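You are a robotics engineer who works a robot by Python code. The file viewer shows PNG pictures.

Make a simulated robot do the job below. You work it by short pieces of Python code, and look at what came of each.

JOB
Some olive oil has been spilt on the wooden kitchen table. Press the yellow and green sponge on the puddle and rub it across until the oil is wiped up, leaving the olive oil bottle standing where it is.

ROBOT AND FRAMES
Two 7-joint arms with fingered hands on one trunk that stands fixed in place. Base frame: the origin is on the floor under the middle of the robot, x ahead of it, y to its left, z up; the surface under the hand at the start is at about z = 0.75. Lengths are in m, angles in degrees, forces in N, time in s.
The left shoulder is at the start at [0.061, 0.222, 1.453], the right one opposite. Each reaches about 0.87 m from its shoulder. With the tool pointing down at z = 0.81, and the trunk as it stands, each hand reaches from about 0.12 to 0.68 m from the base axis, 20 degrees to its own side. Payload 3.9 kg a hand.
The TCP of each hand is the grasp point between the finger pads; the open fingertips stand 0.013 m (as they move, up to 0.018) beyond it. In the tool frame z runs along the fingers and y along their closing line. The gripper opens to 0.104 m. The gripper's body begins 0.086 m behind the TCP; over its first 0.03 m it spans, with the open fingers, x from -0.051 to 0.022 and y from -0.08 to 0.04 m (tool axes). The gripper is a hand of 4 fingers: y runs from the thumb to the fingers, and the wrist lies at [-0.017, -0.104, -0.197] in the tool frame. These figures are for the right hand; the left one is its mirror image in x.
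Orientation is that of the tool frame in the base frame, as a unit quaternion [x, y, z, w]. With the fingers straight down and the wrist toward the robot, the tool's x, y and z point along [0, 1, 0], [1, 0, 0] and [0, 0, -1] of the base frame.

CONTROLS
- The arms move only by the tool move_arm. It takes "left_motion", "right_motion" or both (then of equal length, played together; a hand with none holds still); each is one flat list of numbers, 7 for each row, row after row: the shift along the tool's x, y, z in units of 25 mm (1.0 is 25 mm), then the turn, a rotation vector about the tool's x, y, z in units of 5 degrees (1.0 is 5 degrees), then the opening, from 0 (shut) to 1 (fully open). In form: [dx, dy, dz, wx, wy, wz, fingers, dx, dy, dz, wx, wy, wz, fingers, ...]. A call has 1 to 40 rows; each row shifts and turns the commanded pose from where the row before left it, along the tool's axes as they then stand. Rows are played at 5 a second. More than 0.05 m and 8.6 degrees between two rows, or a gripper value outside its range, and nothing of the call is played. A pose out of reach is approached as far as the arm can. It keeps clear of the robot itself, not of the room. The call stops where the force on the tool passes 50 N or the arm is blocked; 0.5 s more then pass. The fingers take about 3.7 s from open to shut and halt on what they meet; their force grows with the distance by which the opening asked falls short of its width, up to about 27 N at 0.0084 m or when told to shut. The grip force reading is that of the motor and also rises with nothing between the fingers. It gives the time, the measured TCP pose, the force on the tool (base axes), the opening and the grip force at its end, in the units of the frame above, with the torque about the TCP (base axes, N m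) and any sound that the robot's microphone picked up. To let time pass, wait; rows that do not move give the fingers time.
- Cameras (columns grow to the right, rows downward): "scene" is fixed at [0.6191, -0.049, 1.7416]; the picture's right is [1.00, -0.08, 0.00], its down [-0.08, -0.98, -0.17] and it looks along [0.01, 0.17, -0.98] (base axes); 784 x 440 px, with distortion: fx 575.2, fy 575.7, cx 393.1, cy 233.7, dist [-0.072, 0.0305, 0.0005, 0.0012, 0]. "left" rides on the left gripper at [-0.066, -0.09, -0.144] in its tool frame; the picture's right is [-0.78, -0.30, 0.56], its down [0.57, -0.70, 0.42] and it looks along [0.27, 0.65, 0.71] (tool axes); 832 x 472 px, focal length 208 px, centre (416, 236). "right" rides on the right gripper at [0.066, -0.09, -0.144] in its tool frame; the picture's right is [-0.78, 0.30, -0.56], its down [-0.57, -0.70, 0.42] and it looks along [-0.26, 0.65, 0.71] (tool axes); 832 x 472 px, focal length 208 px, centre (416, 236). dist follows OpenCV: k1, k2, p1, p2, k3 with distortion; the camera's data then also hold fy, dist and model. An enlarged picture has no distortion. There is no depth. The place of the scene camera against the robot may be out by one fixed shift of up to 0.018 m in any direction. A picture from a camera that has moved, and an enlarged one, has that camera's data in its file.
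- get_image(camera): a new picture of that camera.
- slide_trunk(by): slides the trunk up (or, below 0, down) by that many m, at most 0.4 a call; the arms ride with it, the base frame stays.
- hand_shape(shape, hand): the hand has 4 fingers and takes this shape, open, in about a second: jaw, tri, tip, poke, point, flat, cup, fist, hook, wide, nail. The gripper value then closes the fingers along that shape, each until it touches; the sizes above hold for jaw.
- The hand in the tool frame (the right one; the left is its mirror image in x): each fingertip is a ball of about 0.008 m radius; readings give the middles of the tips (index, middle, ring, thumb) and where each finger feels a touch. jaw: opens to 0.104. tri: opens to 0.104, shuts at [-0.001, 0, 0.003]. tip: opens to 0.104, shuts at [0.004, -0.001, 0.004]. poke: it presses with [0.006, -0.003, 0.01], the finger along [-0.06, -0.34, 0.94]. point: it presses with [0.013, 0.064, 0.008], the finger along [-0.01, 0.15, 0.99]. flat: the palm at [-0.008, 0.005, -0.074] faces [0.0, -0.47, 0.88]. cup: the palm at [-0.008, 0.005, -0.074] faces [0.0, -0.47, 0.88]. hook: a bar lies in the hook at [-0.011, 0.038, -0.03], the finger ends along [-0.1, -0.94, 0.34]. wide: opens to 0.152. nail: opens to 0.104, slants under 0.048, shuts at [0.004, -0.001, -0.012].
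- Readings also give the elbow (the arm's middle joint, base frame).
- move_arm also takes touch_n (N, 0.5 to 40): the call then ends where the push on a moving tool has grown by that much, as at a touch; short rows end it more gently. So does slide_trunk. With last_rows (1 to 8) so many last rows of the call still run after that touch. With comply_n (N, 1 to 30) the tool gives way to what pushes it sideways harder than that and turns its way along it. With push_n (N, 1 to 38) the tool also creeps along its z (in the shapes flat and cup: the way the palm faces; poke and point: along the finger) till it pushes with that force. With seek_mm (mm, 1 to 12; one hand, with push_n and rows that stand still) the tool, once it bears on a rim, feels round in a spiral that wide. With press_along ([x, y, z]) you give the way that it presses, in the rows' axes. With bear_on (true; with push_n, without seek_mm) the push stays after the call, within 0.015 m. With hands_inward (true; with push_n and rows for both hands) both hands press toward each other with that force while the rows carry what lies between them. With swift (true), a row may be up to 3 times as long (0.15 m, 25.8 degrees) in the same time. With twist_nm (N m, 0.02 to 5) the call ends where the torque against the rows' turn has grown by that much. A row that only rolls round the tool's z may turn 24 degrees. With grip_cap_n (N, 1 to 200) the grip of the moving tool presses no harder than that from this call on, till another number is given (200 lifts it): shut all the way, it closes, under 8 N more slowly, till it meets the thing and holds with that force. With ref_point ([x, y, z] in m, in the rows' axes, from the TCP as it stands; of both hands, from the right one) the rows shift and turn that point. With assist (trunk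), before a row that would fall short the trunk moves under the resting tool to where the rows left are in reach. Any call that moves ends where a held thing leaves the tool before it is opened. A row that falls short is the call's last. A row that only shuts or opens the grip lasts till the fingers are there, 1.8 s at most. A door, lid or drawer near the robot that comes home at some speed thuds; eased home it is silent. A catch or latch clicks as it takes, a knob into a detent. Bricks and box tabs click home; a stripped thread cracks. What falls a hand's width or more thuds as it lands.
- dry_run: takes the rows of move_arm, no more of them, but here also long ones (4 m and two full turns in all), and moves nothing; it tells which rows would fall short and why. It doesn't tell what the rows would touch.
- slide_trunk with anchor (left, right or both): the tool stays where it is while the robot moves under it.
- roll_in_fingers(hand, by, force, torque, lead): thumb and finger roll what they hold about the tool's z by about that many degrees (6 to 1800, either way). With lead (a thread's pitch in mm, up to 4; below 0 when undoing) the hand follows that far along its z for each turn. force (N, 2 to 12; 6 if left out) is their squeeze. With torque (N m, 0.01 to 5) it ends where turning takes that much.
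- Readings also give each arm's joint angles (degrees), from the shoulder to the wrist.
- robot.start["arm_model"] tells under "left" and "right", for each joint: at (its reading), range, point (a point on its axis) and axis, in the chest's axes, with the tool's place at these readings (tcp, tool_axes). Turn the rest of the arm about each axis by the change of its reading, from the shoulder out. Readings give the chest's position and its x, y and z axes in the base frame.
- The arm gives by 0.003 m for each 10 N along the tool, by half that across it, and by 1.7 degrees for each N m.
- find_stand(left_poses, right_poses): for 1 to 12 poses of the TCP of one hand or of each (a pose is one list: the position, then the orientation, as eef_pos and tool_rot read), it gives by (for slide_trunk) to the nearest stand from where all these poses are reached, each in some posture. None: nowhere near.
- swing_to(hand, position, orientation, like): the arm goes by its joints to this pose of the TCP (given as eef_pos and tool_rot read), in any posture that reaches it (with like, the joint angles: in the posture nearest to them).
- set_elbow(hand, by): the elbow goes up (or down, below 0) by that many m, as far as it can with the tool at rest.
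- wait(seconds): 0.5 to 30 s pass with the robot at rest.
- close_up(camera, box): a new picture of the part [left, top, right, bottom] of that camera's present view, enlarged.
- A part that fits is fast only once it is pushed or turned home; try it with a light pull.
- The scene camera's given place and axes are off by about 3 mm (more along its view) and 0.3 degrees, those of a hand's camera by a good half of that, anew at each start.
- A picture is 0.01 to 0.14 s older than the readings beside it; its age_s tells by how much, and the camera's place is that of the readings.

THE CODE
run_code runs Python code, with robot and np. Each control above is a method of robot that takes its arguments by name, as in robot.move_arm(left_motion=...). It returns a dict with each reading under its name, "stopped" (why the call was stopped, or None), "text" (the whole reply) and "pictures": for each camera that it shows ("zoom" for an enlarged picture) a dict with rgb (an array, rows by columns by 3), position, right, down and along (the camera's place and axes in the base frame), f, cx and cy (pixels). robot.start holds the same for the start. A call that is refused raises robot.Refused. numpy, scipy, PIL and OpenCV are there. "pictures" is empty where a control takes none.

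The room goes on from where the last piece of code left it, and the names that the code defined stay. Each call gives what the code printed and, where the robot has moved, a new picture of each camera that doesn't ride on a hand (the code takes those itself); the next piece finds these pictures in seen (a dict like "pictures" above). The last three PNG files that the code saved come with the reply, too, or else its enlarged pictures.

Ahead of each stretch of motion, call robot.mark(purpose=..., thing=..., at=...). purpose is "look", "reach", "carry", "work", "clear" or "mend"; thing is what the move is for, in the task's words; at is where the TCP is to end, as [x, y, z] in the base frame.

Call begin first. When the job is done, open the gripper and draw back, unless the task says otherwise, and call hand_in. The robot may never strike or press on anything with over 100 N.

Request:
begin()

```text
The code runs in /workdir/runs/start0.
t: 0.0
left_eef_pos: [0.4075, 0.2373, 1.0035]
left_tool_rot: [0.707, 0.708, 0.0, 0.0]
left_wrist_force: [0.6, 0.7, -0.1]
left_moment: [-0.02, 0.0, 0.01]
left_opening: 0.1039
left_grip_force: 0.0
left_shape: jaw
left_fingertips: [[-0.012, 0.0588, 0.0034], [0.0115, 0.0604, 0.0039], [0.0348, 0.06, -0.0002], [-0.0004, -0.0605, 0.0016]]
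left_joint angles: [-26.7, 15.1, -17.5, 124.5, -3.6, -59.4, 17.8]
left_elbow: [-0.0411, 0.2828, 1.1921]
right_eef_pos: [0.5419, -0.1138, 0.9984]
right_tool_rot: [0.707, 0.707, 0.001, 0.0]
right_wrist_force: [0.6, 0.3, -1.2]
right_moment: [-0.01, -0.02, 0.0]
right_opening: 0.1037
right_grip_force: 0.1
right_shape: jaw
right_fingertips: [[0.012, 0.058, 0.0026], [-0.011, 0.0604, 0.0036], [-0.0353, 0.0593, 0.0003], [-0.0002, -0.0602, 0.0008]]
right_joint angles: [23.5, 40.4, -59.0, 102.3, 5.8, -63.1, 70.1]
right_elbow: [0.2019, -0.3823, 1.2455]
trunk travel left (down, up): [-0.904, 0.036]
chest position: [0.0008, -0.0003, 1.4506]
chest axes: [[1.0, 0.0, -0.0001], [0.0, 1.0, 0.0], [0.0001, 0.0, 1.0]]
at 0 s; pictures: scene
```

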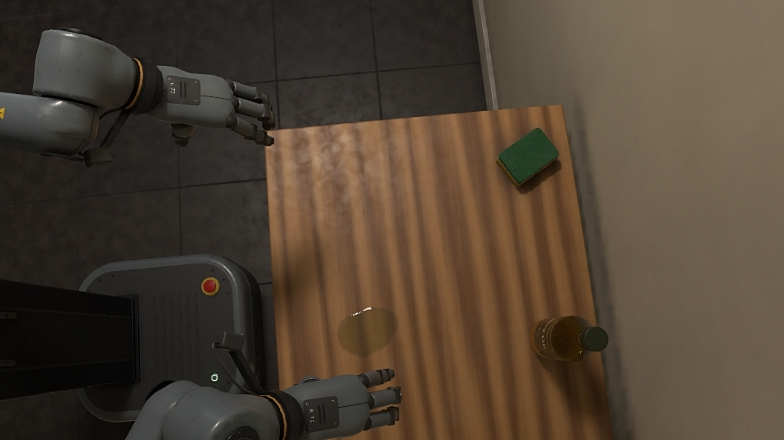

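```python
from PIL import Image
import cv2
print(robot.start.keys())
p=robot.start['pictures']['scene']
print({k:v for k,v in p.items() if k!='rgb'})
print(robot.start['arm_model'])
z1=robot.close_up(camera='scene',box=[478,110,578,200])
z2=robot.close_up(camera='scene',box=[310,285,430,375])
for z in (z1,z2):
    print({k:v for k,v in z['pictures']['zoom'].items() if k!='rgb'}, z['pictures']['zoom']['rgb'].shape)
```

```text
dict_keys(['stopped', 'text', 't', 'left_eef_pos', 'left_tool_rot', 'left_wrist_force', 'left_moment', 'left_opening', 'left_grip_force', 'left_shape', 'left_fingertips', 'left_joint angles', 'left_elbow', 'right_eef_pos', 'right_tool_rot', 'right_wrist_force', 'right_moment', 'right_opening', 'right_grip_force', 'right_shape', 'right_fingertips', 'right_joint angles', 'right_elbow', 'trunk travel left (down, up)', 'chest position', 'chest axes', 'pictures', 'arm_model'])
{'position': array([ 0.6191, -0.049 ,  1.7416]), 'right': array([ 0.9964, -0.0847,  0.    ]), 'down': array([-0.0834, -0.9811, -0.1746]), 'along': array([ 0.0148,  0.174 , -0.9846]), 'f': 575.2, 'cx': 393.1, 'cy': 233.7, 'fy': 575.7, 'dist': array([-0.072 ,  0.0305,  0.0005,  0.0012,  0.    ]), 'model': 'radial', 'age_s': 0.11}
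{'left': {'at': [-26.75, 15.08, -17.46, 124.55, -3.57, -59.41, 17.82], 'range': [[-66.0, 170.0], [-23.0, 147.0], [-147.0, 147.0], [2.0, 144.0], [-164.0, 164.0], [-115.0, 115.0], [-172.0, 172.0]], 'point': [[0.0698, 0.1535, 0.0001], [0.0606, 0.2224, 0.0022], [0.0216, 0.2422, -0.0727], [-0.0439, 0.2837, -0.2621], [0.0643, 0.2578, -0.2821], [0.302, 0.2553, -0.2506], [0.3351, 0.2553, -0.2946]], 'axis': [[0.0, -0.9553, -0.2955], [0.8931, 0.133, -0.4298], [0.4496, -0.2286, 0.8635], [-0.2522, -0.9599, -0.1229], [-0.9608, 0.2635, -0.0867], [-0.2445, -0.952, -0.1842], [-0.6017, 0.0, 0.7987]], 'slides': [False, False, False, False, False, False, False], 'tcp': [0.4065, 0.2385, -0.4472], 'tool_axes': [[0.0, 1.0, 0.0], [1.0, 0.0, -0.0001], [-0.0001, 0.0, -1.0]]}, 'right': {'at': [23.52, 40.43, -59.02, 102.32, 5.82, -63.11, 70.09], 'range': [[-66.0, 170.0], [-23.0, 147.0], [-147.0, 147.0], [2.0, 144.0], [-164.0, 164.0], [-115.0, 115.0], [-172.0, 172.0]], 'point': [[0.0698, -0.1535, 0.0001], [0.078, -0.2225, 0.0017], [0.1098, -0.2769, -0.058], [0.2022, -0.3821, -0.2072], [0.2728, -0.3042, -0.2488], [0.4384, -0.1309, -0.2553], [0.4715, -0.1309, -0.2993]], 'axis': [[0.0, -0.9553, 0.2955], [-0.9169, -0.1179, -0.3813], [0.3667, -0.626, -0.6882], [0.705, -0.2957, 0.6446], [0.5148, 0.8385, -0.1784], [0.7508, -0.3406, 0.5659], [0.6019, 0.0, -0.7986]], 'slides': [False, False, False, False, False, False, False], 'tcp': [0.5428, -0.1141, -0.4519], 'tool_axes': [[0.0, 1.0, 0.0], [1.0, 0.0, 0.0001], [0.0001, 0.0, -1.0]]}}
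{'position': array([ 0.6191, -0.049 ,  1.7416]), 'right': array([ 0.9964, -0.0847,  0.    ]), 'down': array([-0.0834, -0.9811, -0.1746]), 'along': array([ 0.0148,  0.174 , -0.9846]), 'f': 2797.9, 'cx': -268.7, 'cy': 607.3, 'age_s': 0.11} (443, 784, 3)
{'position': array([ 0.6191, -0.049 ,  1.7416]), 'right': array([ 0.9964, -0.0847,  0.    ]), 'down': array([-0.0834, -0.9811, -0.1746]), 'along': array([ 0.0148,  0.174 , -0.9846]), 'f': 2811.5, 'cx': 505.9, 'cy': -250.8, 'age_s': 0.11} (443, 784, 3)
at 0 s; pictures: 002_zoom.png, 003_zoom.png
```

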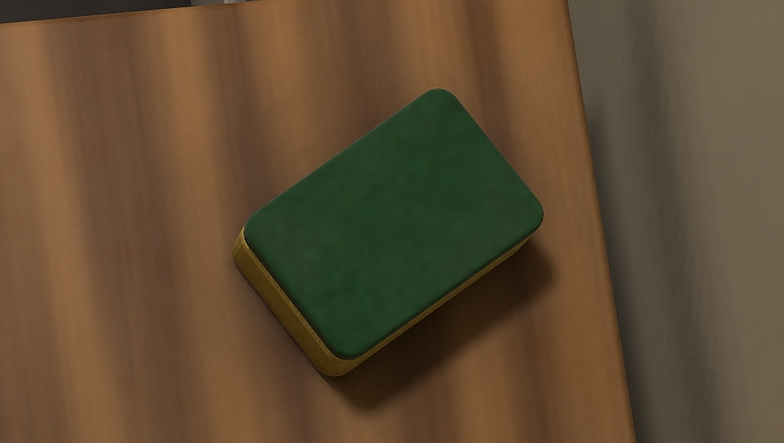

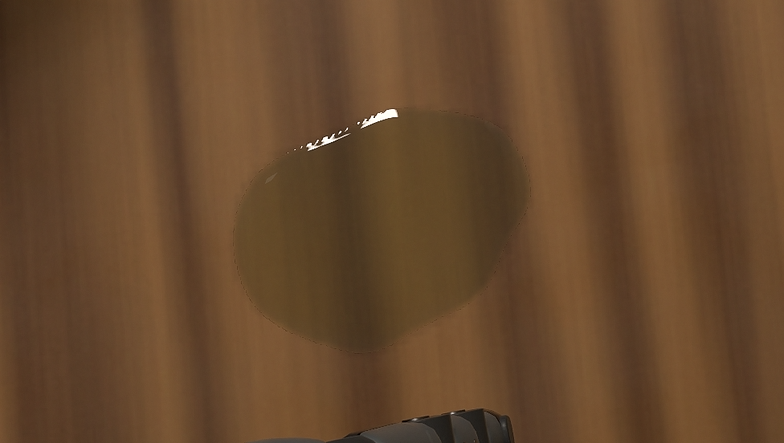

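```python
from scipy.spatial.transform import Rotation as Rot
np.set_printoptions(precision=4,suppress=True)
def ray(p,u,v):
    if 'dist' in p and p.get('dist') is not None:
        K=np.array([[p['f'],0,p['cx']],[0,p.get('fy',p['f']),p['cy']],[0,0,1]])
        x,y=cv2.undistortPoints(np.array([[[u,v]]],float),K,np.array(p['dist'])).ravel()
    else:
        x,y=(u-p['cx'])/p['f'],(v-p['cy'])/p['f']
    return np.array(p['along'])+x*np.array(p['right'])+y*np.array(p['down'])
def hit(p,u,v,z):
    d=ray(p,u,v);o=np.array(p['position']);return o+d*(z-o[2])/d[2]
def proj(p,P):
    d=np.array(P)-p['position'];x=d@p['right']/(d@p['along']);y=d@p['down']/(d@p['along'])
    if 'dist' in p:
        k1,k2,p1,p2,k3=p['dist'];r2=x*x+y*y;k=1+k1*r2+k2*r2*r2
        x,y=x*k+2*p1*x*y+p2*(r2+2*x*x),y*k+p1*(r2+2*y*y)+2*p2*x*y
    return np.array([p['cx']+p['f']*x,p['cy']+p.get('fy',p['f'])*y])
a=z1['pictures']['zoom'];b=z2['pictures']['zoom']
for uv in [(238,229),(441,79),(551,220),(343,366)]: print(hit(a,*uv,0.78))
print('bottom',hit(a,229,257,.75),hit(a,330,383,.75))
for uv in [(233,240),(260,170),(400,108),(480,118),(528,180),(490,280),(360,352),(270,320)]: print(hit(b,*uv,0.75))
print('table',[hit(p,*uv,.75) for uv in [(265,130),(563,104),(612,439),(279,390)]])
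print('bottle',hit(p,553,339,.75))
L=robot.get_image(camera='left');R=robot.get_image(camera='right')
Image.fromarray(L['pictures']['left']['rgb']).save('l.png');Image.fromarray(R['pictures']['right']['rgb']).save('r.png')
Image.fromarray(p['rgb']).resize((1568,880),Image.LANCZOS).save('s.png')
```

```text
[0.8258 0.2425 0.78  ]
[0.9054 0.2923 0.78  ]
[0.9377 0.2363 0.78  ]
[0.857  0.1891 0.78  ]
bottom [0.8277 0.2412 0.75  ] [0.8589 0.1906 0.75  ]
[ 0.5249 -0.0383  0.75  ]
[ 0.5359 -0.0151  0.75  ]
[0.5862 0.0022 0.75  ]
[ 0.6139 -0.0036  0.75  ]
[ 0.6288 -0.0264  0.75  ]
[ 0.6127 -0.0595  0.75  ]
[ 0.5659 -0.08    0.75  ]
[ 0.5358 -0.0666  0.75  ]
table [array([0.4177, 0.337 , 0.75  ]), array([0.966 , 0.3413, 0.75  ]), array([ 0.969 , -0.2518,  0.75  ]), array([ 0.4199, -0.1235,  0.75  ])]
bottle [ 0.8904 -0.0786  0.75  ]
at 0 s; pictures: l.png, r.png, s.png
```

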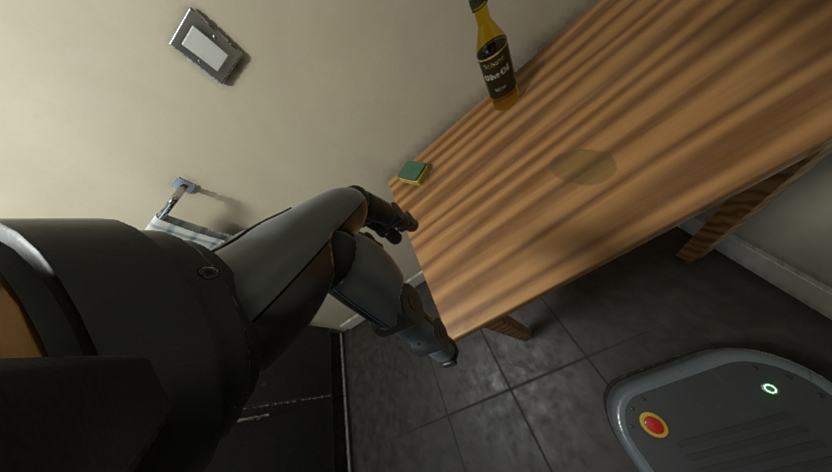

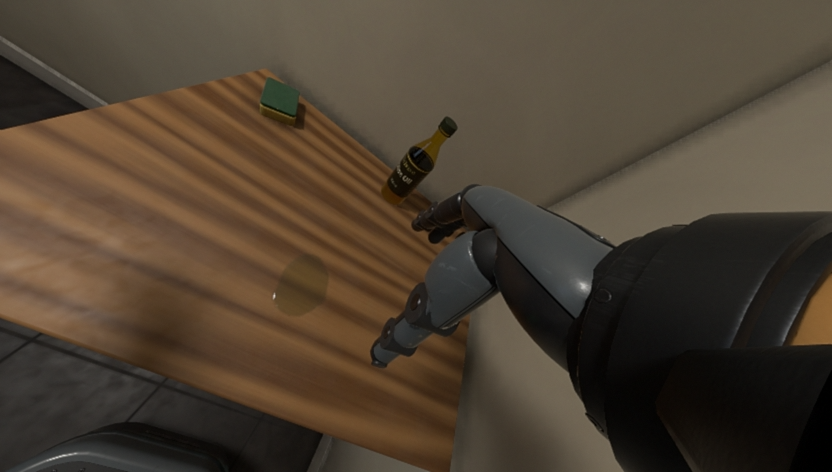

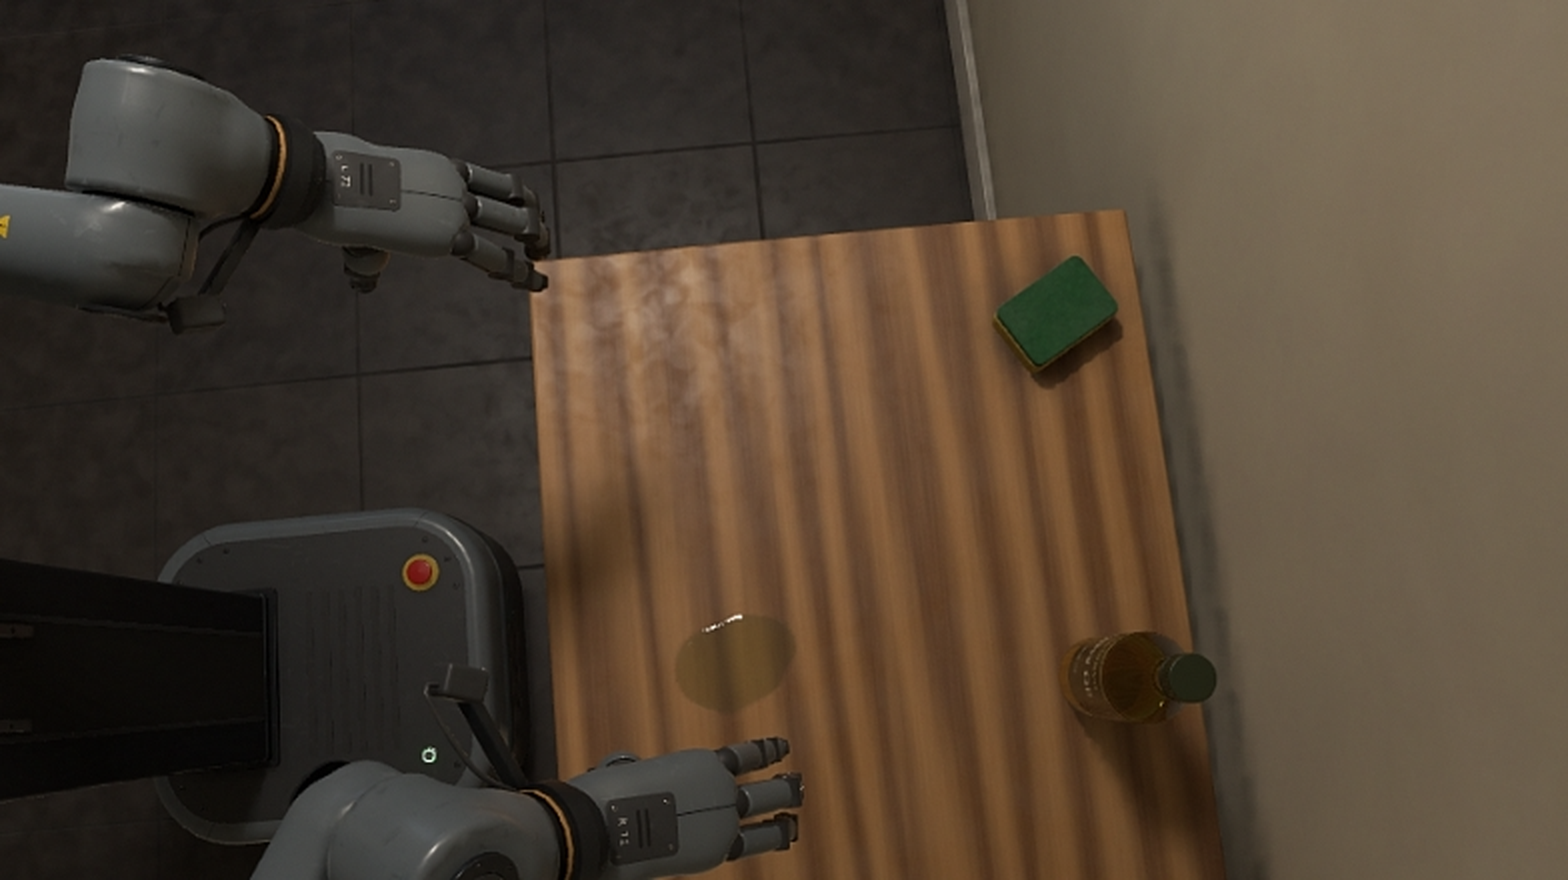

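```python
zl=robot.close_up(camera='left',box=[375,145,455,200])['pictures']['zoom']
zr=robot.close_up(camera='right',box=[235,60,325,135])['pictures']['zoom']
for z in (zl,zr): print({k:v for k,v in z.items() if k!='rgb'},z['rgb'].shape)
```

```text
{'position': array([0.3159, 0.1719, 1.148 ]), 'right': array([-0.2958, -0.7759, -0.5572]), 'down': array([-0.7007,  0.5727, -0.4254]), 'along': array([ 0.6492,  0.2647, -0.7131]), 'f': 1788.3, 'cx': 424.6, 'cy': 780.9, 'age_s': 0.037} (472, 832, 3)
{'position': array([ 0.4538, -0.0488,  1.1419]), 'right': array([ 0.2954, -0.7765,  0.5566]), 'down': array([-0.7009, -0.572 , -0.4261]), 'along': array([ 0.6491, -0.2642, -0.7133]), 'f': 1311.4, 'cx': 1271.9, 'cy': 1107.6, 'age_s': 0.027} (472, 832, 3)
at 0 s; pictures: 006_zoom.png, 007_zoom.png
```

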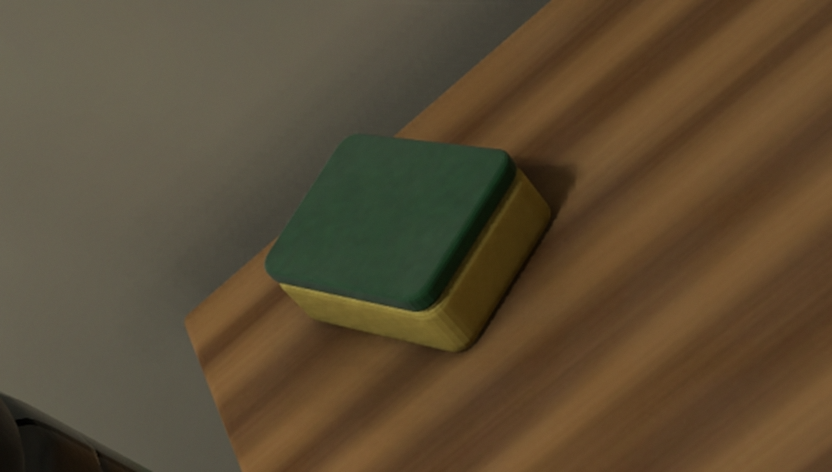

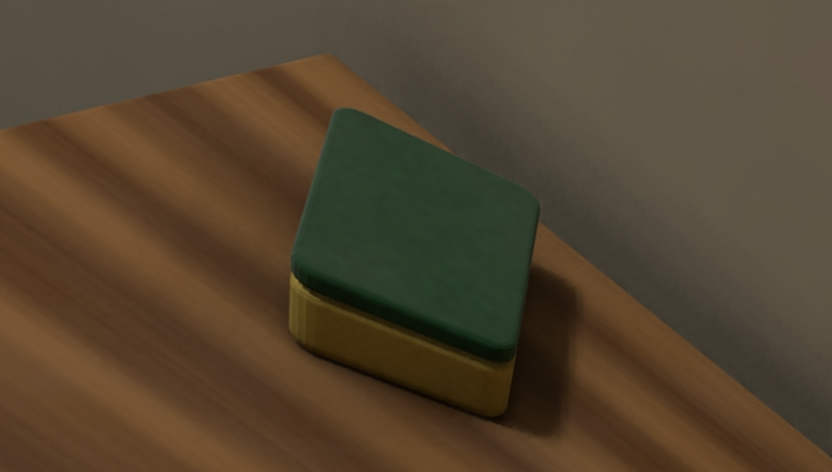

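```python
def tri(obs):
    A=np.zeros((3,3));B=np.zeros(3)
    for p_,uv in obs:
        d=ray(p_,*uv);d/=np.linalg.norm(d);M=np.eye(3)-np.outer(d,d);A+=M;B+=M@p_['position']
    X=np.linalg.solve(A,B)
    res=[]
    for p_,uv in obs:
        d=ray(p_,*uv);d/=np.linalg.norm(d);res.append(np.linalg.norm(np.cross(X-p_['position'],d)))
    return X,np.array(res)
S=[(238,229),(441,79),(551,220),(343,366)];Lc=[(428,302),(260,272),(347,130),(514,150)];Rc=[(292,268),(338,101),(543,197),(513,351)]
for s,l,r in zip(S,Lc,Rc):
    print(tri([(zl,l),(zr,r)]),tri([(a,s),(zl,l),(zr,r)]),hit(zl,*l,.782),hit(zr,*r,.782))
print(tri([(zl,(184,320)),(zr,(328,53))]),tri([(p,(563,104)),(zl,(184,320)),(zr,(328,53))]),hit(zl,184,320,.75),hit(zr,328,53,.75))
print('bottom',hit(zl,464,357,.75),hit(zl,556,211,.75),hit(zr,287,341,.75),hit(zr,505,423,.75))
def grasp_R(yaw,tilt,lean=0):
    # yaw: long-axis direction; tilt: tool z tipped toward the long axis; lean: tool z tipped toward tool y
    u=np.array([np.cos(np.radians(yaw)),np.sin(np.radians(yaw)),0]);y=np.array([u[1],-u[0],0]);z=np.array([0,0,-1.])
    R0=np.c_[u,y,z]
    return R0@Rot.from_euler('y',tilt,degrees=True).as_matrix()@Rot.from_euler('x',-lean,degrees=True).as_matrix()
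def pose(P,R_): return list(map(float,P))+list(map(float,Rot.from_matrix(R_).as_quat()))
for tilt in (0,20,30,40,45,50,60):
  for lean in (0,15):
    r=robot.find_stand(left_poses=[pose([.878,.238,.768],grasp_R(31,tilt,lean))])
    print(tilt,lean,r['text'])
for lean in (0,20,25,30,35,40):
    r=robot.find_stand(left_poses=[pose([.881,.24,.768],grasp_R(121,0,lean))])
    print('long',lean,r['text'])
```

```text
(array([0.823 , 0.2383, 0.7828]), array([0.0011, 0.0011])) (array([0.8252, 0.2401, 0.7812]), array([0.0019, 0.0016, 0.0016])) [0.8258 0.2389 0.782 ] [0.8224 0.2379 0.782 ]
(array([0.9063, 0.2883, 0.7815]), array([0.0018, 0.0018])) (array([0.9052, 0.2891, 0.7823]), array([0.0024, 0.0017, 0.0026])) [0.9087 0.2891 0.782 ] [0.903  0.2859 0.782 ]
(array([0.9373, 0.2322, 0.7833]), array([0.0026, 0.0026])) (array([0.9367, 0.2331, 0.7837]), array([0.0021, 0.0023, 0.0032])) [0.9444 0.2335 0.782 ] [0.9349 0.2308 0.782 ]
(array([0.856 , 0.186 , 0.7841]), array([0.0016, 0.0016])) (array([0.856 , 0.1867, 0.7842]), array([0.0013, 0.0015, 0.002 ])) [0.862  0.1867 0.782 ] [0.8561 0.186  0.782 ]
(array([0.965 , 0.3368, 0.7507]), array([0.0025, 0.0025])) (array([0.9662, 0.3387, 0.7501]), array([0.0024, 0.0024, 0.0032])) [0.9708 0.3387 0.75  ] [0.962  0.3347 0.75  ]
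bottom [0.8313 0.2432 0.75  ] [0.8634 0.1881 0.75  ] [0.8256 0.2414 0.75  ] [0.8581 0.1857 0.75  ]
0 0 by: None
0 15 by: None
20 0 by: None
20 15 by: None
30 0 by: None
30 15 by: None
40 0 by: None
40 15 by: None
45 0 by: None
45 15 by: None
50 0 by: None
50 15 by: None
60 0 by: None
60 15 by: None
long 0 by: None
long 20 by: None
long 25 by: None
long 30 by: None
long 35 by: None
long 40 by: None
at 0 s; pictures: scene
```

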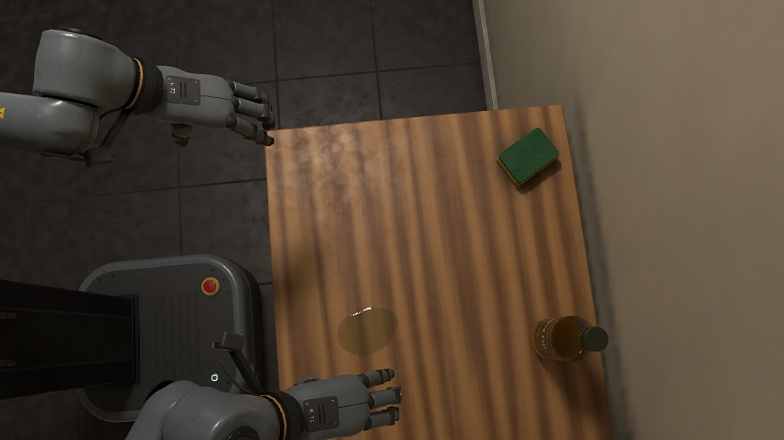

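```python
import time
t0=time.time()
def maxreach(R_,y=.237,z=.768,lo=.6,hi=.95):
    best=None
    for i in range(6):
        m=(lo+hi)/2
        r=robot.find_stand(left_poses=[pose([m,y,z],R_)])
        if r.get('by') is not None: lo=m;best=r['by']
        else: hi=m
    return round(lo,3),best
print(robot.find_stand(left_poses=[pose([.7,.24,.77],grasp_R(90,0,0))]))
for args in [(90,0,0),(90,0,20),(90,0,40),(90,0,60),(31,30,0),(31,50,0),(31,50,20),(121,0,30),(121,0,45)]:
    print(args,maxreach(grasp_R(*args)),time.time()-t0)
```

```text
{'stopped': None, 'text': 'by: -0.5', 'by': -0.5, 'pictures': {}}
(90, 0, 0) (0.775, -0.5) 0.803844690322876
(90, 0, 20) (0.835, -0.5) 1.5142252445220947
(90, 0, 40) (0.873, -0.6) 2.2189502716064453
(90, 0, 60) (0.89, -0.7) 2.932260036468506
(31, 30, 0) (0.791, -0.5) 3.622683048248291
(31, 50, 0) (0.841, -0.5) 4.33739709854126
(31, 50, 20) (0.835, -0.6) 5.054495096206665
(121, 0, 30) (0.835, -0.6) 5.751959800720215
(121, 0, 45) (0.857, -0.6) 6.437825679779053
at 0 s; pictures: scene
```

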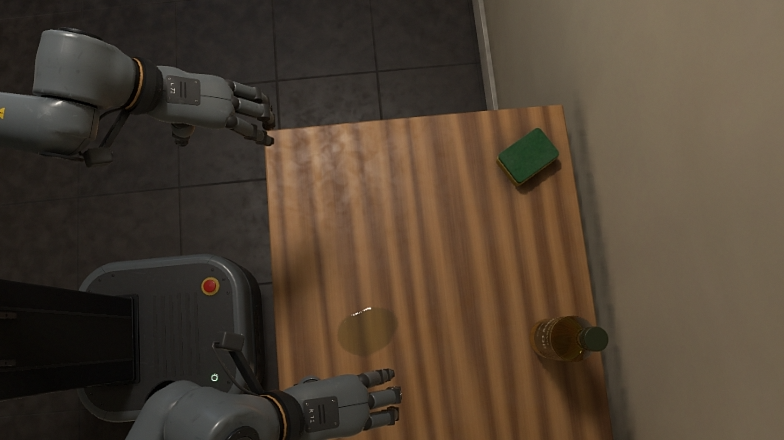

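```python
from scipy.optimize import least_squares, minimize
AM=robot.start['arm_model']
def fk(q,side='left',pts=False):
    m=AM[side];T=np.eye(4);J=[]
    for i in range(7):
        ax=np.array(m['axis'][i]);ax/=np.linalg.norm(ax);pt=np.array(m['point'][i])
        J.append(T[:3,:3]@pt+T[:3,3])
        Ri=Rot.from_rotvec(ax*np.radians(q[i]-m['at'][i])).as_matrix()
        Ti=np.eye(4);Ti[:3,:3]=Ri;Ti[:3,3]=pt-Ri@pt;T=T@Ti
    P=T[:3,:3]@np.array(m['tcp'])+T[:3,3];R_=T[:3,:3]@np.array(m['tool_axes']).T
    return (P,R_,np.array(J)) if pts else (P,R_)
rng=np.array(AM['left']['range'])
def mymax(R_,y=.23,emin=2):
    best=None
    bd=rng.copy();bd[3,0]=emin
    for q0 in ([80,0,0,20,0,0,0],[80,0,-60,20,0,0,60],[80,0,-60,20,60,0,0],[80,0,0,20,60,-20,-60],[80,0,0,20,-60,-20,60]):
        def con(q):
            P,Rr=fk(q*57.3);return np.r_[P[1]-y,Rot.from_matrix(Rr@R_.T).as_rotvec()]
        r=minimize(lambda q:-fk(q*57.3)[0][0],np.array(q0)/57.3,constraints={'type':'eq','fun':con},bounds=bd/57.3,method='SLSQP')
        if r.success and (best is None or r.fun<best.fun-1e-4):best=r
    return fk(best.x*57.3)[0],(best.x*57.3).round()
for args in [(90,0,0),(90,0,60),(31,40,0),(31,50,0),(31,60,0),(31,70,0),(31,80,0),(31,50,8),(45,40,10),(45,50,10),(45,60,10),(58,30,10),(58,40,10)]:
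    print(args,maxreach(grasp_R(*args),y=.225,lo=.75,hi=.91),mymax(grasp_R(*args)))
```

```text
(90, 0, 0) (0.775, -0.5) (array([ 0.8377,  0.23  , -0.1771]), array([ 88.,  26., -83.,  21.,  90., -51.,  16.]))
(90, 0, 60) (0.893, -0.7) (array([ 0.9524,  0.23  , -0.0348]), array([ 84.,  18.,   4.,  13.,  90.,  -0., -77.]))
(31, 40, 0) (0.82, -0.5) (array([ 0.8835,  0.23  , -0.1418]), array([ 86.,  26., -64.,  21.,  91., -41., -66.]))
(31, 50, 0) (0.843, -0.5) (array([ 0.9068,  0.23  , -0.1198]), array([ 87.,  25., -71.,  21.,  91., -31., -66.]))
(31, 60, 0) (0.863, -0.6) (array([ 0.9262,  0.23  , -0.0933]), array([ 89.,  25., -81.,  21.,  90., -22., -62.]))
(31, 70, 0) (0.878, -0.6) (array([ 0.9411,  0.23  , -0.0633]), array([  91.,   24., -100.,   21.,   90.,  -10.,  -50.]))
(31, 80, 0) (0.888, -0.6) (array([ 0.9498,  0.23  , -0.0026]), array([  94.,   21., -127.,   15.,   88.,   -0.,  -28.]))
(31, 50, 8) (0.843, -0.5) (array([ 0.9075,  0.23  , -0.1095]), array([ 85.,  27., -52.,  21.,  91., -35., -82.]))
(45, 40, 10) (0.838, -0.5) (array([ 0.9002,  0.23  , -0.1258]), array([ 87.,  26., -69.,  21.,  91., -33., -54.]))
(45, 50, 10) (0.853, -0.5) (array([ 0.9178,  0.23  , -0.1061]), array([ 89.,  25., -81.,  21.,  90., -24., -50.]))
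(45, 60, 10) (0.87, -0.6) (array([ 0.9323,  0.23  , -0.0826]), array([ 91.,  24., -99.,  21.,  90., -15., -40.]))
(58, 30, 10) (0.825, -0.5) (array([ 0.8885,  0.23  , -0.1408]), array([ 89.,  25., -82.,  21.,  90., -34., -28.]))
(58, 40, 10) (0.838, -0.5) (array([ 0.9031,  0.23  , -0.1255]), array([ 91.,  23., -97.,  21.,  90., -28., -21.]))
at 0 s; pictures: scene
```

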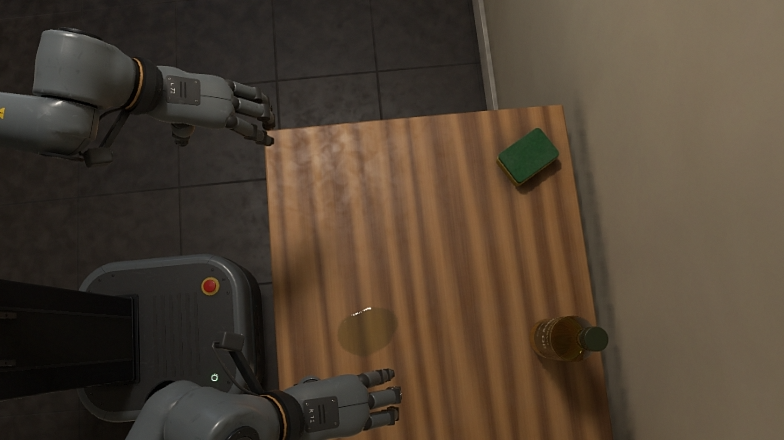

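```python
def rows_from(P0,R0,path):
    out=[];P=np.array(P0,float);R_=R0
    for Pn,Rn,g in path:
        d=R_.T@(np.array(Pn)-P)/.025;w=np.degrees(Rot.from_matrix(R_.T@Rn).as_rotvec())/5
        out+=list(map(float,d))+list(map(float,w))+[float(g)];P=np.array(Pn,float);R_=Rn
    return out
def cur(r,side='left'): return np.array(r[side+'_eef_pos']),Rot.from_quat(r[side+'_tool_rot']).as_matrix()
P0,R0=cur(robot.start)
C=np.array([.881,.237,.768]);u=np.array([np.cos(np.radians(31)),np.sin(np.radians(31)),0])
for tilt,off in [(30,.025),(35,.025),(40,.025),(40,.015),(45,.02),(45,.01),(45,0),(50,.02),(50,.01),(50,0),(55,0)]:
    Pt=C-u*off+[0,0,.54]
    r=robot.dry_run(left_motion=rows_from(P0,R0,[(Pt-u*.1+[0,0,.08],grasp_R(31,tilt),1),(Pt,grasp_R(31,tilt),1)]))
    print(tilt,off,Pt,r['text'])
```

```text
30 0.025 [0.8596 0.2241 1.308 ] every row is in reach
left fingertips at the last pose, as now bent (base frame): [[0.881, 0.17, 1.299], [0.899, 0.179, 1.31], [0.916, 0.189, 1.325], [0.828, 0.276, 1.307]]
35 0.025 [0.8596 0.2241 1.308 ] every row is in reach
left fingertips at the last pose, as now bent (base frame): [[0.882, 0.17, 1.299], [0.899, 0.179, 1.311], [0.914, 0.188, 1.328], [0.828, 0.276, 1.307]]
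40 0.025 [0.8596 0.2241 1.308 ] every row is in reach
left fingertips at the last pose, as now bent (base frame): [[0.883, 0.17, 1.298], [0.899, 0.179, 1.312], [0.913, 0.187, 1.33], [0.828, 0.277, 1.307]]
40 0.015 [0.8681 0.2293 1.308 ] every row is in reach
left fingertips at the last pose, as now bent (base frame): [[0.891, 0.175, 1.298], [0.908, 0.184, 1.312], [0.921, 0.192, 1.33], [0.837, 0.282, 1.307]]
45 0.02 [0.8639 0.2267 1.308 ] every row is in reach
left fingertips at the last pose, as now bent (base frame): [[0.888, 0.173, 1.297], [0.903, 0.181, 1.313], [0.915, 0.189, 1.333], [0.833, 0.279, 1.307]]
45 0.01 [0.8724 0.2318 1.308 ] every row is in reach
left fingertips at the last pose, as now bent (base frame): [[0.896, 0.179, 1.297], [0.911, 0.186, 1.313], [0.924, 0.194, 1.333], [0.841, 0.284, 1.307]]
45 0 [0.881 0.237 1.308] every row is in reach
left fingertips at the last pose, as now bent (base frame): [[0.905, 0.184, 1.297], [0.92, 0.191, 1.313], [0.932, 0.199, 1.333], [0.85, 0.289, 1.307]]
50 0.02 [0.8639 0.2267 1.308 ] every row is in reach
left fingertips at the last pose, as now bent (base frame): [[0.889, 0.174, 1.297], [0.903, 0.181, 1.314], [0.913, 0.187, 1.335], [0.833, 0.279, 1.307]]
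50 0.01 [0.8724 0.2318 1.308 ] every row is in reach
left fingertips at the last pose, as now bent (base frame): [[0.897, 0.179, 1.297], [0.911, 0.186, 1.314], [0.922, 0.192, 1.335], [0.841, 0.284, 1.307]]
50 0 [0.881 0.237 1.308] every row is in reach
left fingertips at the last pose, as now bent (base frame): [[0.906, 0.184, 1.297], [0.92, 0.191, 1.314], [0.93, 0.198, 1.335], [0.85, 0.289, 1.307]]
55 0 [0.881 0.237 1.308] every row is in reach
left fingertips at the last pose, as now bent (base frame): [[0.907, 0.185, 1.296], [0.919, 0.191, 1.315], [0.928, 0.196, 1.337], [0.85, 0.289, 1.307]]
at 0 s; pictures: scene
```

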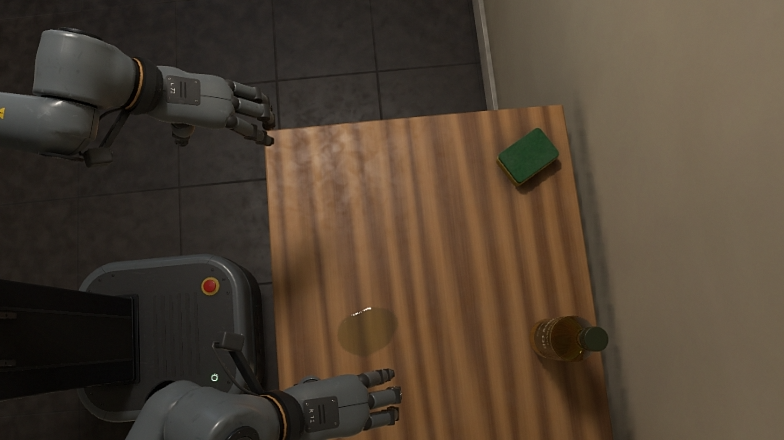

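```python
for drop in (.35,.40,.45,.50,.55):
  for off in (0,.01,.02):
    res=[]
    for tilt in (15,20,25,30,35,40,45):
        Pt=C-u*off+[0,0,drop]
        r=robot.dry_run(left_motion=rows_from(P0,R0,[(Pt-u*.05+[0,0,.08],grasp_R(31,tilt),1),(Pt,grasp_R(31,tilt),1)]))
        res.append((tilt,r['text'].startswith('every')))
    print(drop,off,[t for t,o in res if o])
Pt=C+[0,0,.5]
print(robot.dry_run(left_motion=rows_from(P0,R0,[(Pt-u*.05+[0,0,.08],grasp_R(31,25),1),(Pt,grasp_R(31,25),1)])))
```

```text
0.35 0 []
0.35 0.01 []
0.35 0.02 [45]
0.4 0 [45]
0.4 0.01 [45]
0.4 0.02 [40, 45]
0.45 0 [40, 45]
0.45 0.01 [40, 45]
0.45 0.02 [35, 40, 45]
0.5 0 [40, 45]
0.5 0.01 [35, 40, 45]
0.5 0.02 [35, 40, 45]
0.55 0 [40, 45]
0.55 0.01 [35, 40, 45]
0.55 0.02 [35, 40, 45]
{'stopped': None, 'text': 'left hand would fall short: row 2 (row 2: the arm is stretched; short by 0.08 m and 0.0 degrees; no clear posture reaches the last pose from here; with assist the robot looks for a place from which the rows are in reach)\nleft fingertips at the last pose, as now bent (base frame): [[0.902, 0.182, 1.26], [0.921, 0.192, 1.269], [0.938, 0.202, 1.283], [0.85, 0.289, 1.267]]', 'left hand would fall short': 'row 2 (row 2: the arm is stretched; short by 0.08 m and 0.0 degrees; no clear posture reaches the last pose from here; with assist the robot looks for a place from which the rows are in reach)', 'left fingertips at the last pose, as now bent (base frame)': [[0.902, 0.182, 1.26], [0.921, 0.192, 1.269], [0.938, 0.202, 1.283], [0.85, 0.289, 1.267]], 'pictures': {}}
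at 0 s; pictures: scene
```

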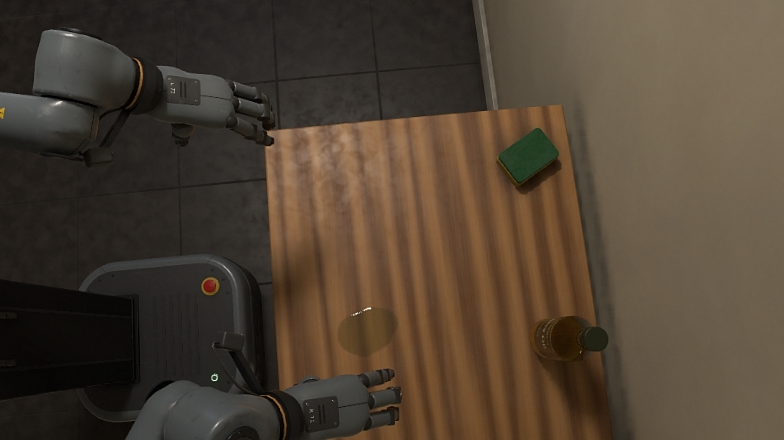

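```python
from scipy.spatial.transform import Slerp
def ease(s): return (1-np.cos(np.pi*s))/2
def bez(pts,s):
    pts=[np.array(q,float) for q in pts]
    while len(pts)>1: pts=[(1-s)*pts[i]+s*pts[i+1] for i in range(len(pts)-1)]
    return pts[0]
def curve(pts,Ra,Rb,ga,gb,n):
    sl=Slerp([0,1],Rot.from_matrix([Ra,Rb]))
    return [(bez(pts,ease(i/n)),sl(ease(i/n)).as_matrix(),ga+(gb-ga)*i/n) for i in range(1,n+1)]
RG=grasp_R(31,38)
PR0,RR0=cur(robot.start,'right')
PL1=np.array([.70,.215,.98]);PR1=np.array([.27,-.34,1.0])
lm=rows_from(P0,R0,curve([P0,PL1],R0,RG,1,.88,15));rm=rows_from(PR0,RR0,curve([PR0,PR1],RR0,RR0,1,1,15))
print(robot.dry_run(left_motion=lm,right_motion=rm)['text'])
dz=np.array([0,0,.49])
path=[(PL1+[0,0,.39],RG,1),(C-u*.005+dz+[0,0,.06],RG,1),(C-u*.005+dz,RG,1),(C-u*.03+dz+[0,0,.06],RG,1),(np.array([.577,-.04,.775])+dz,RG,1),(np.array([.5,.04,.775])+dz,RG,1),(np.array([.65,-.13,.775])+dz,RG,1),(np.array([.5,-.12,.775])+dz,RG,1)]
print(robot.dry_run(left_motion=rows_from(P0,R0,path))['text'])
pl=L['pictures']['left'];im=(255*(pl['rgb']/255.)**.6).astype(np.uint8).copy()
for z in (1,.9,.8,.7,.6,.5,0):
    q=proj(pl,[.3,-.34,z]);print(q);cv2.circle(im,tuple(map(int,q)),3,(255,0,0),-1)
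Image.fromarray(im).save('l.png')
```

```text
every row is in reach
left fingertips at the last pose, as now bent (base frame): [[0.723, 0.161, 0.97], [0.74, 0.17, 0.984], [0.754, 0.178, 1.001], [0.669, 0.268, 0.979]]
right fingertips at the last pose, as now bent (base frame): [[0.33, -0.328, 0.998], [0.331, -0.351, 0.997], [0.33, -0.375, 1.001], [0.211, -0.34, 1.0]]
every row is in reach
left fingertips at the last pose, as now bent (base frame): [[0.522, -0.174, 1.255], [0.539, -0.165, 1.269], [0.553, -0.156, 1.286], [0.468, -0.067, 1.264]]
[-2089.7204  1369.2979]
[4043.5663 -949.6852]
[1629.2812  -36.849 ]
[1197.9048  126.2536]
[1017.6868  194.3936]
[918.7379 231.806 ]
[738.6131 299.9108]
at 0 s; pictures: scene, l.png
```

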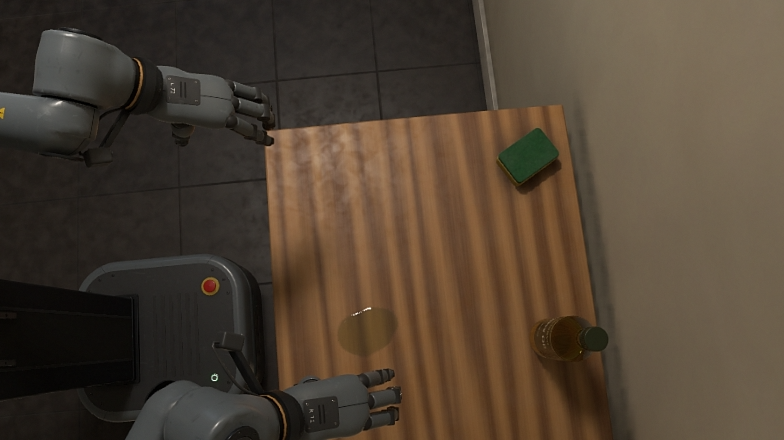

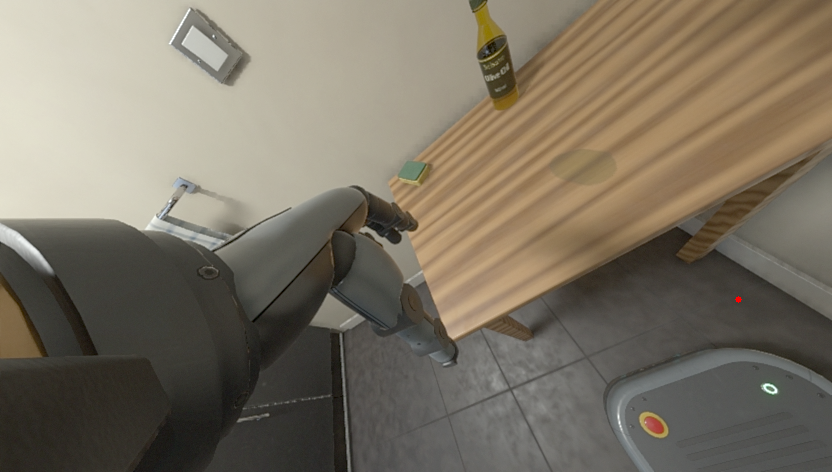

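```python
print(hit(pl,720,258,0),hit(pl,825,325,0),hit(pl,686,262,0))
print(hit(p,487,100,0),hit(p,474,10,0))
```

```text
[ 0.4209 -0.4176  0.    ] [ 0.1828 -0.4133  0.    ] [ 0.4536 -0.3443  0.    ]
[0.984  0.6693 0.    ] [0.9788 0.9926 0.    ]
at 0 s; pictures: none, as the robot has not moved
```

```python
pr=R['pictures']['right']
print(hit(pr,466,345,.75),hit(pr,450,470,.75))
for uv in [(560,202),(700,128),(825,62)]:
    d=ray(pr,*uv);print(pr['position']+d*(0.99-pr['position'][0])/d[0])
Image.fromarray((255*(pr['rgb']/255.)**.6).astype(np.uint8)).save('r.png')
zz=robot.close_up(camera='left',box=[600,100,832,400])['pictures']['zoom']
Image.fromarray((255*(zz['rgb']/255.)**.6).astype(np.uint8)).save('l.png')
```

```text
[ 0.6263 -0.4148  0.75  ] [ 0.4219 -0.4166  0.75  ]
[ 0.99   -0.4408  0.9983]
[ 0.99   -0.4376  1.2427]
[ 0.99   -0.4362  1.3591]
at 0 s; pictures: r.png, l.png
```

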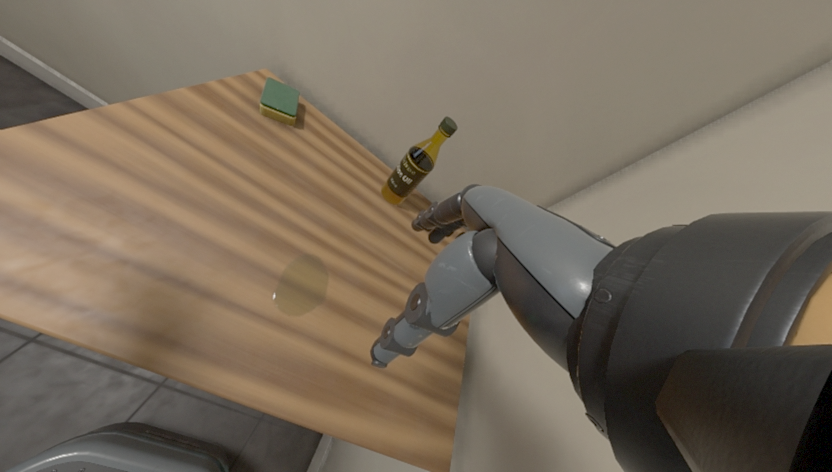

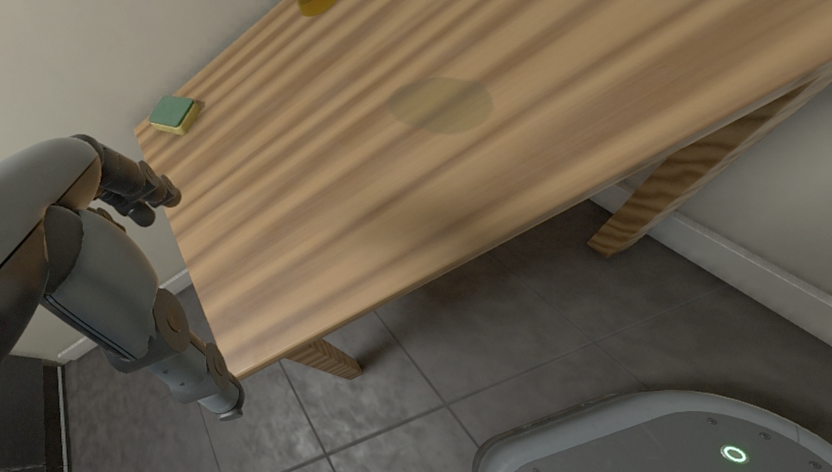

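```python
def show(r,keys=('t','stopped','left_eef_pos','left_tool_rot','left_wrist_force','left_moment','left_opening','left_grip_force','left_elbow','left_joint angles','right_eef_pos','right_elbow','right_wrist_force','chest position')):
    for k in keys: print(k,r.get(k))
robot.mark(purpose='clear',thing='right arm, away from the wall and the puddle',at=PR0.tolist())
r=robot.set_elbow(hand='right',by=-0.07)
print(r['text'])
```

```text
t: 1.1
left_eef_pos: [0.4071, 0.2393, 1.0035]
left_tool_rot: [0.707, 0.708, 0.0, 0.0]
left_wrist_force: [0.8, 0.0, 0.1]
left_moment: [-0.01, 0.02, 0.0]
left_opening: 0.1039
left_grip_force: 0.1
left_shape: jaw
left_fingertips: [[-0.012, 0.0588, 0.0034], [0.0115, 0.0604, 0.0039], [0.0348, 0.06, -0.0002], [-0.0004, -0.0605, 0.0016]]
left_joint angles: [-26.7, 15.1, -17.5, 124.5, -3.6, -59.4, 17.8]
left_elbow: [-0.0411, 0.2828, 1.1921]
right_eef_pos: [0.5435, -0.1143, 0.9988]
right_tool_rot: [0.707, 0.707, 0.0, -0.001]
right_wrist_force: [0.4, 0.6, -1.3]
right_moment: [-0.02, 0.0, -0.01]
right_opening: 0.1037
right_grip_force: 0.2
right_shape: jaw
right_fingertips: [[0.012, 0.058, 0.0026], [-0.011, 0.0604, 0.0036], [-0.0355, 0.0595, 0.0008], [-0.0002, -0.0602, 0.0008]]
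right_joint angles: [7.4, 18.1, -35.9, 99.0, -5.6, -65.6, 43.7]
right_elbow: [0.1326, -0.2977, 1.1738]
trunk travel left (down, up): [-0.904, 0.036]
chest position: [-0.0008, 0.0004, 1.4513]
chest axes: [[1.0, 0.0, 0.0001], [0.0, 1.0, -0.0007], [-0.0001, 0.0007, 1.0]]
at 1 s; pictures: scene
```

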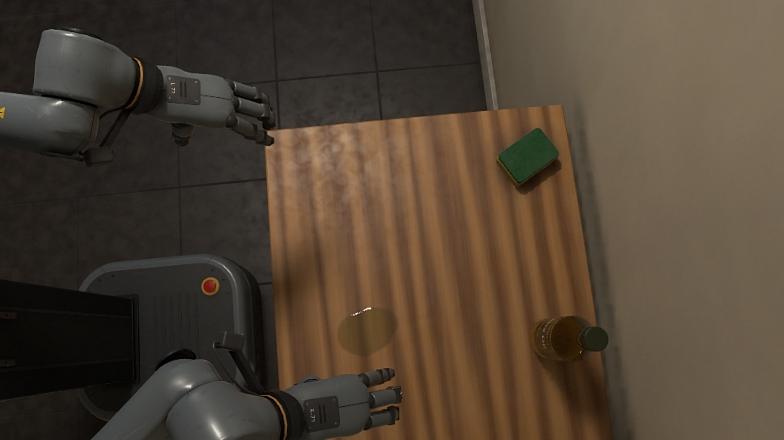

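```python
P0,R0=cur(r);PR0,RR0=cur(r,'right')
PR1=np.array([.30,-.25,.97])
lm=rows_from(P0,R0,curve([P0,PL1],R0,RG,1,.88,15));rm=rows_from(PR0,RR0,curve([PR0,[.42,-.22,.99],PR1],RR0,RR0,1,1,15))
d=robot.dry_run(left_motion=lm,right_motion=rm)['text'];print(d)
if d.startswith('every'):
    robot.mark(purpose='reach',thing='yellow and green sponge',at=PL1.tolist())
    r=robot.move_arm(left_motion=lm,right_motion=rm);show(r)
```

```text
every row is in reach
left fingertips at the last pose, as now bent (base frame): [[0.723, 0.159, 0.97], [0.74, 0.168, 0.983], [0.754, 0.176, 1.001], [0.669, 0.266, 0.979]]
right fingertips at the last pose, as now bent (base frame): [[0.358, -0.238, 0.967], [0.359, -0.261, 0.966], [0.359, -0.285, 0.97], [0.239, -0.25, 0.969]]
t 4.5
stopped None
left_eef_pos [0.6985, 0.215, 0.9803]
left_tool_rot [0.912, 0.253, 0.313, -0.086]
left_wrist_force [0.0, 1.0, -0.3]
left_moment [0.01, -0.01, -0.01]
left_opening 0.0882
left_grip_force 0.1
left_elbow [0.2285, 0.3434, 1.2349]
left_joint angles [27.3, 31.7, -42.7, 70.9, 25.3, -25.6, -29.4]
right_eef_pos [0.3005, -0.2476, 0.9695]
right_elbow [-0.1157, -0.3678, 1.2749]
right_wrist_force [-0.1, 0.3, -0.1]
chest position [-0.0008, -0.0005, 1.4503]
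at 5 s; pictures: scene
```

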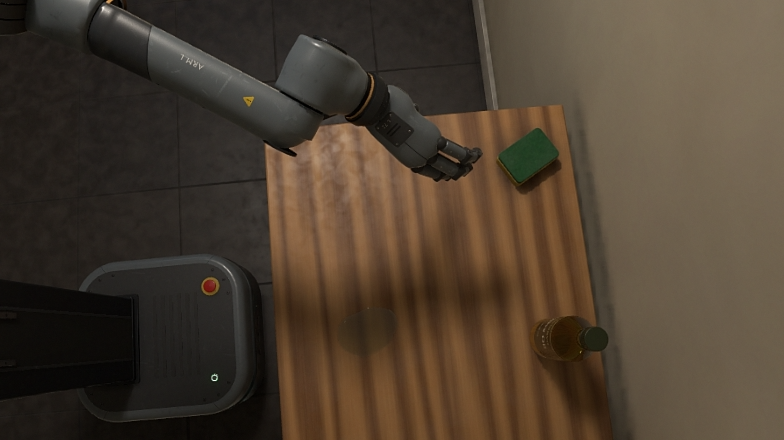

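```python
def snap(cam,name,g=.7):
    q=robot.get_image(camera=cam)['pictures'][cam]
    Image.fromarray((255*(q['rgb']/255.)**g).astype(np.uint8)).save(name);return q
pl=snap('left','l.png');pr=snap('right','r.png')
print(proj(pl,[-.1,-.435,1.0]),proj(pl,[.2,-.435,.8]),r['right_joint angles'])
before=robot.close_up(camera='scene',box=[290,270,450,390])['pictures']['zoom']
Image.fromarray(before['rgb']).save('z.png')
```

```text
[300.2417 658.5725] [-903.8637 3573.8866] [-44.2, 37.1, -25.5, 128.0, -15.4, -41.4, 43.7]
at 5 s; pictures: l.png, r.png, z.png
```

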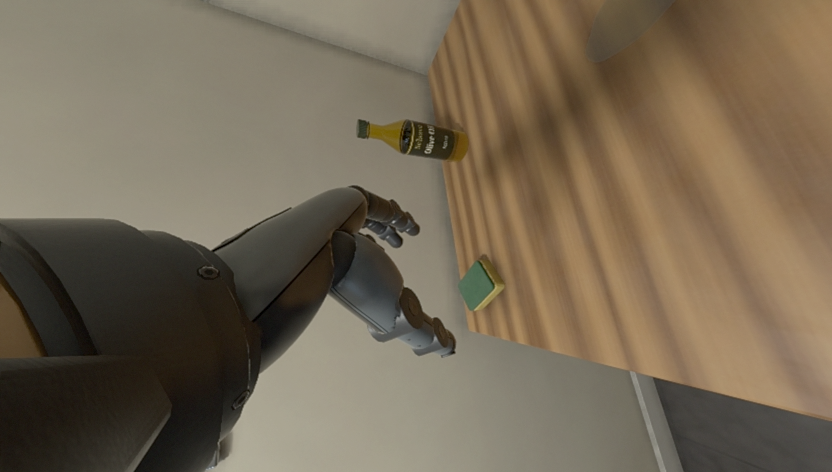

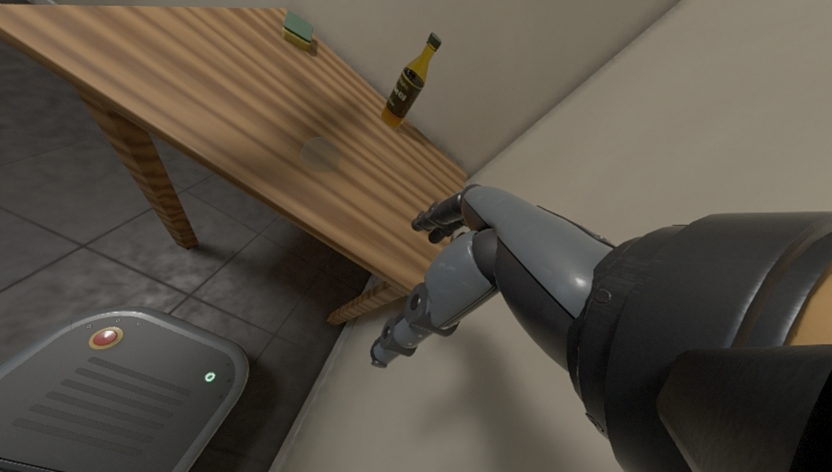

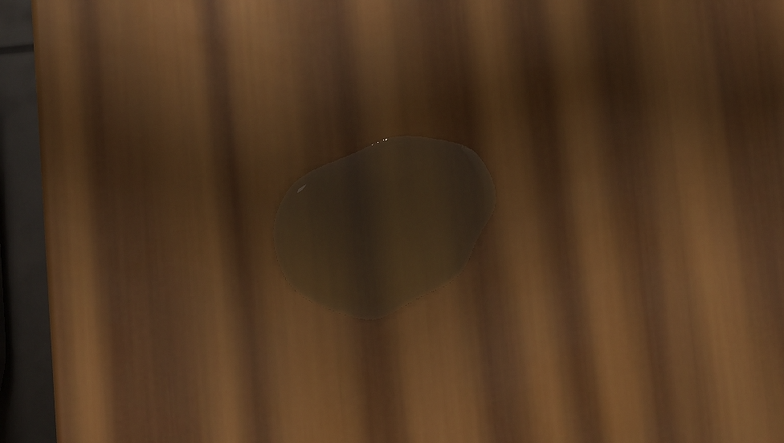

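```python
robot.mark(purpose='clear',thing='right elbow, away from the wall before the trunk sinks',at=r['right_eef_pos'])
r=robot.set_elbow(hand='right',by=-0.018);print(r['right_elbow'],r['stopped'])
if r['right_elbow'][1]>-.345:
    robot.mark(purpose='reach',thing='yellow and green sponge',at=PL1.tolist())
    r=robot.slide_trunk(by=-0.40,anchor='left');show(r)
```

```text
[-0.1335, -0.3223, 1.261] None
t 11.8
stopped None
left_eef_pos [0.699, 0.2139, 0.9804]
left_tool_rot [0.912, 0.253, 0.312, -0.085]
left_wrist_force [-0.2, 0.5, 0.2]
left_moment [0.01, -0.01, 0.02]
left_opening 0.0881
left_grip_force 0.1
left_elbow [0.2906, 0.4087, 0.977]
left_joint angles [50.6, 52.7, -27.0, 103.6, 53.2, -71.0, -26.1]
right_eef_pos [0.3003, -0.2487, 0.5702]
right_elbow [-0.1359, -0.3167, 0.8608]
right_wrist_force [-1.0, 0.3, 1.0]
chest position [0.0005, -0.0003, 1.0523]
at 12 s; pictures: scene
```

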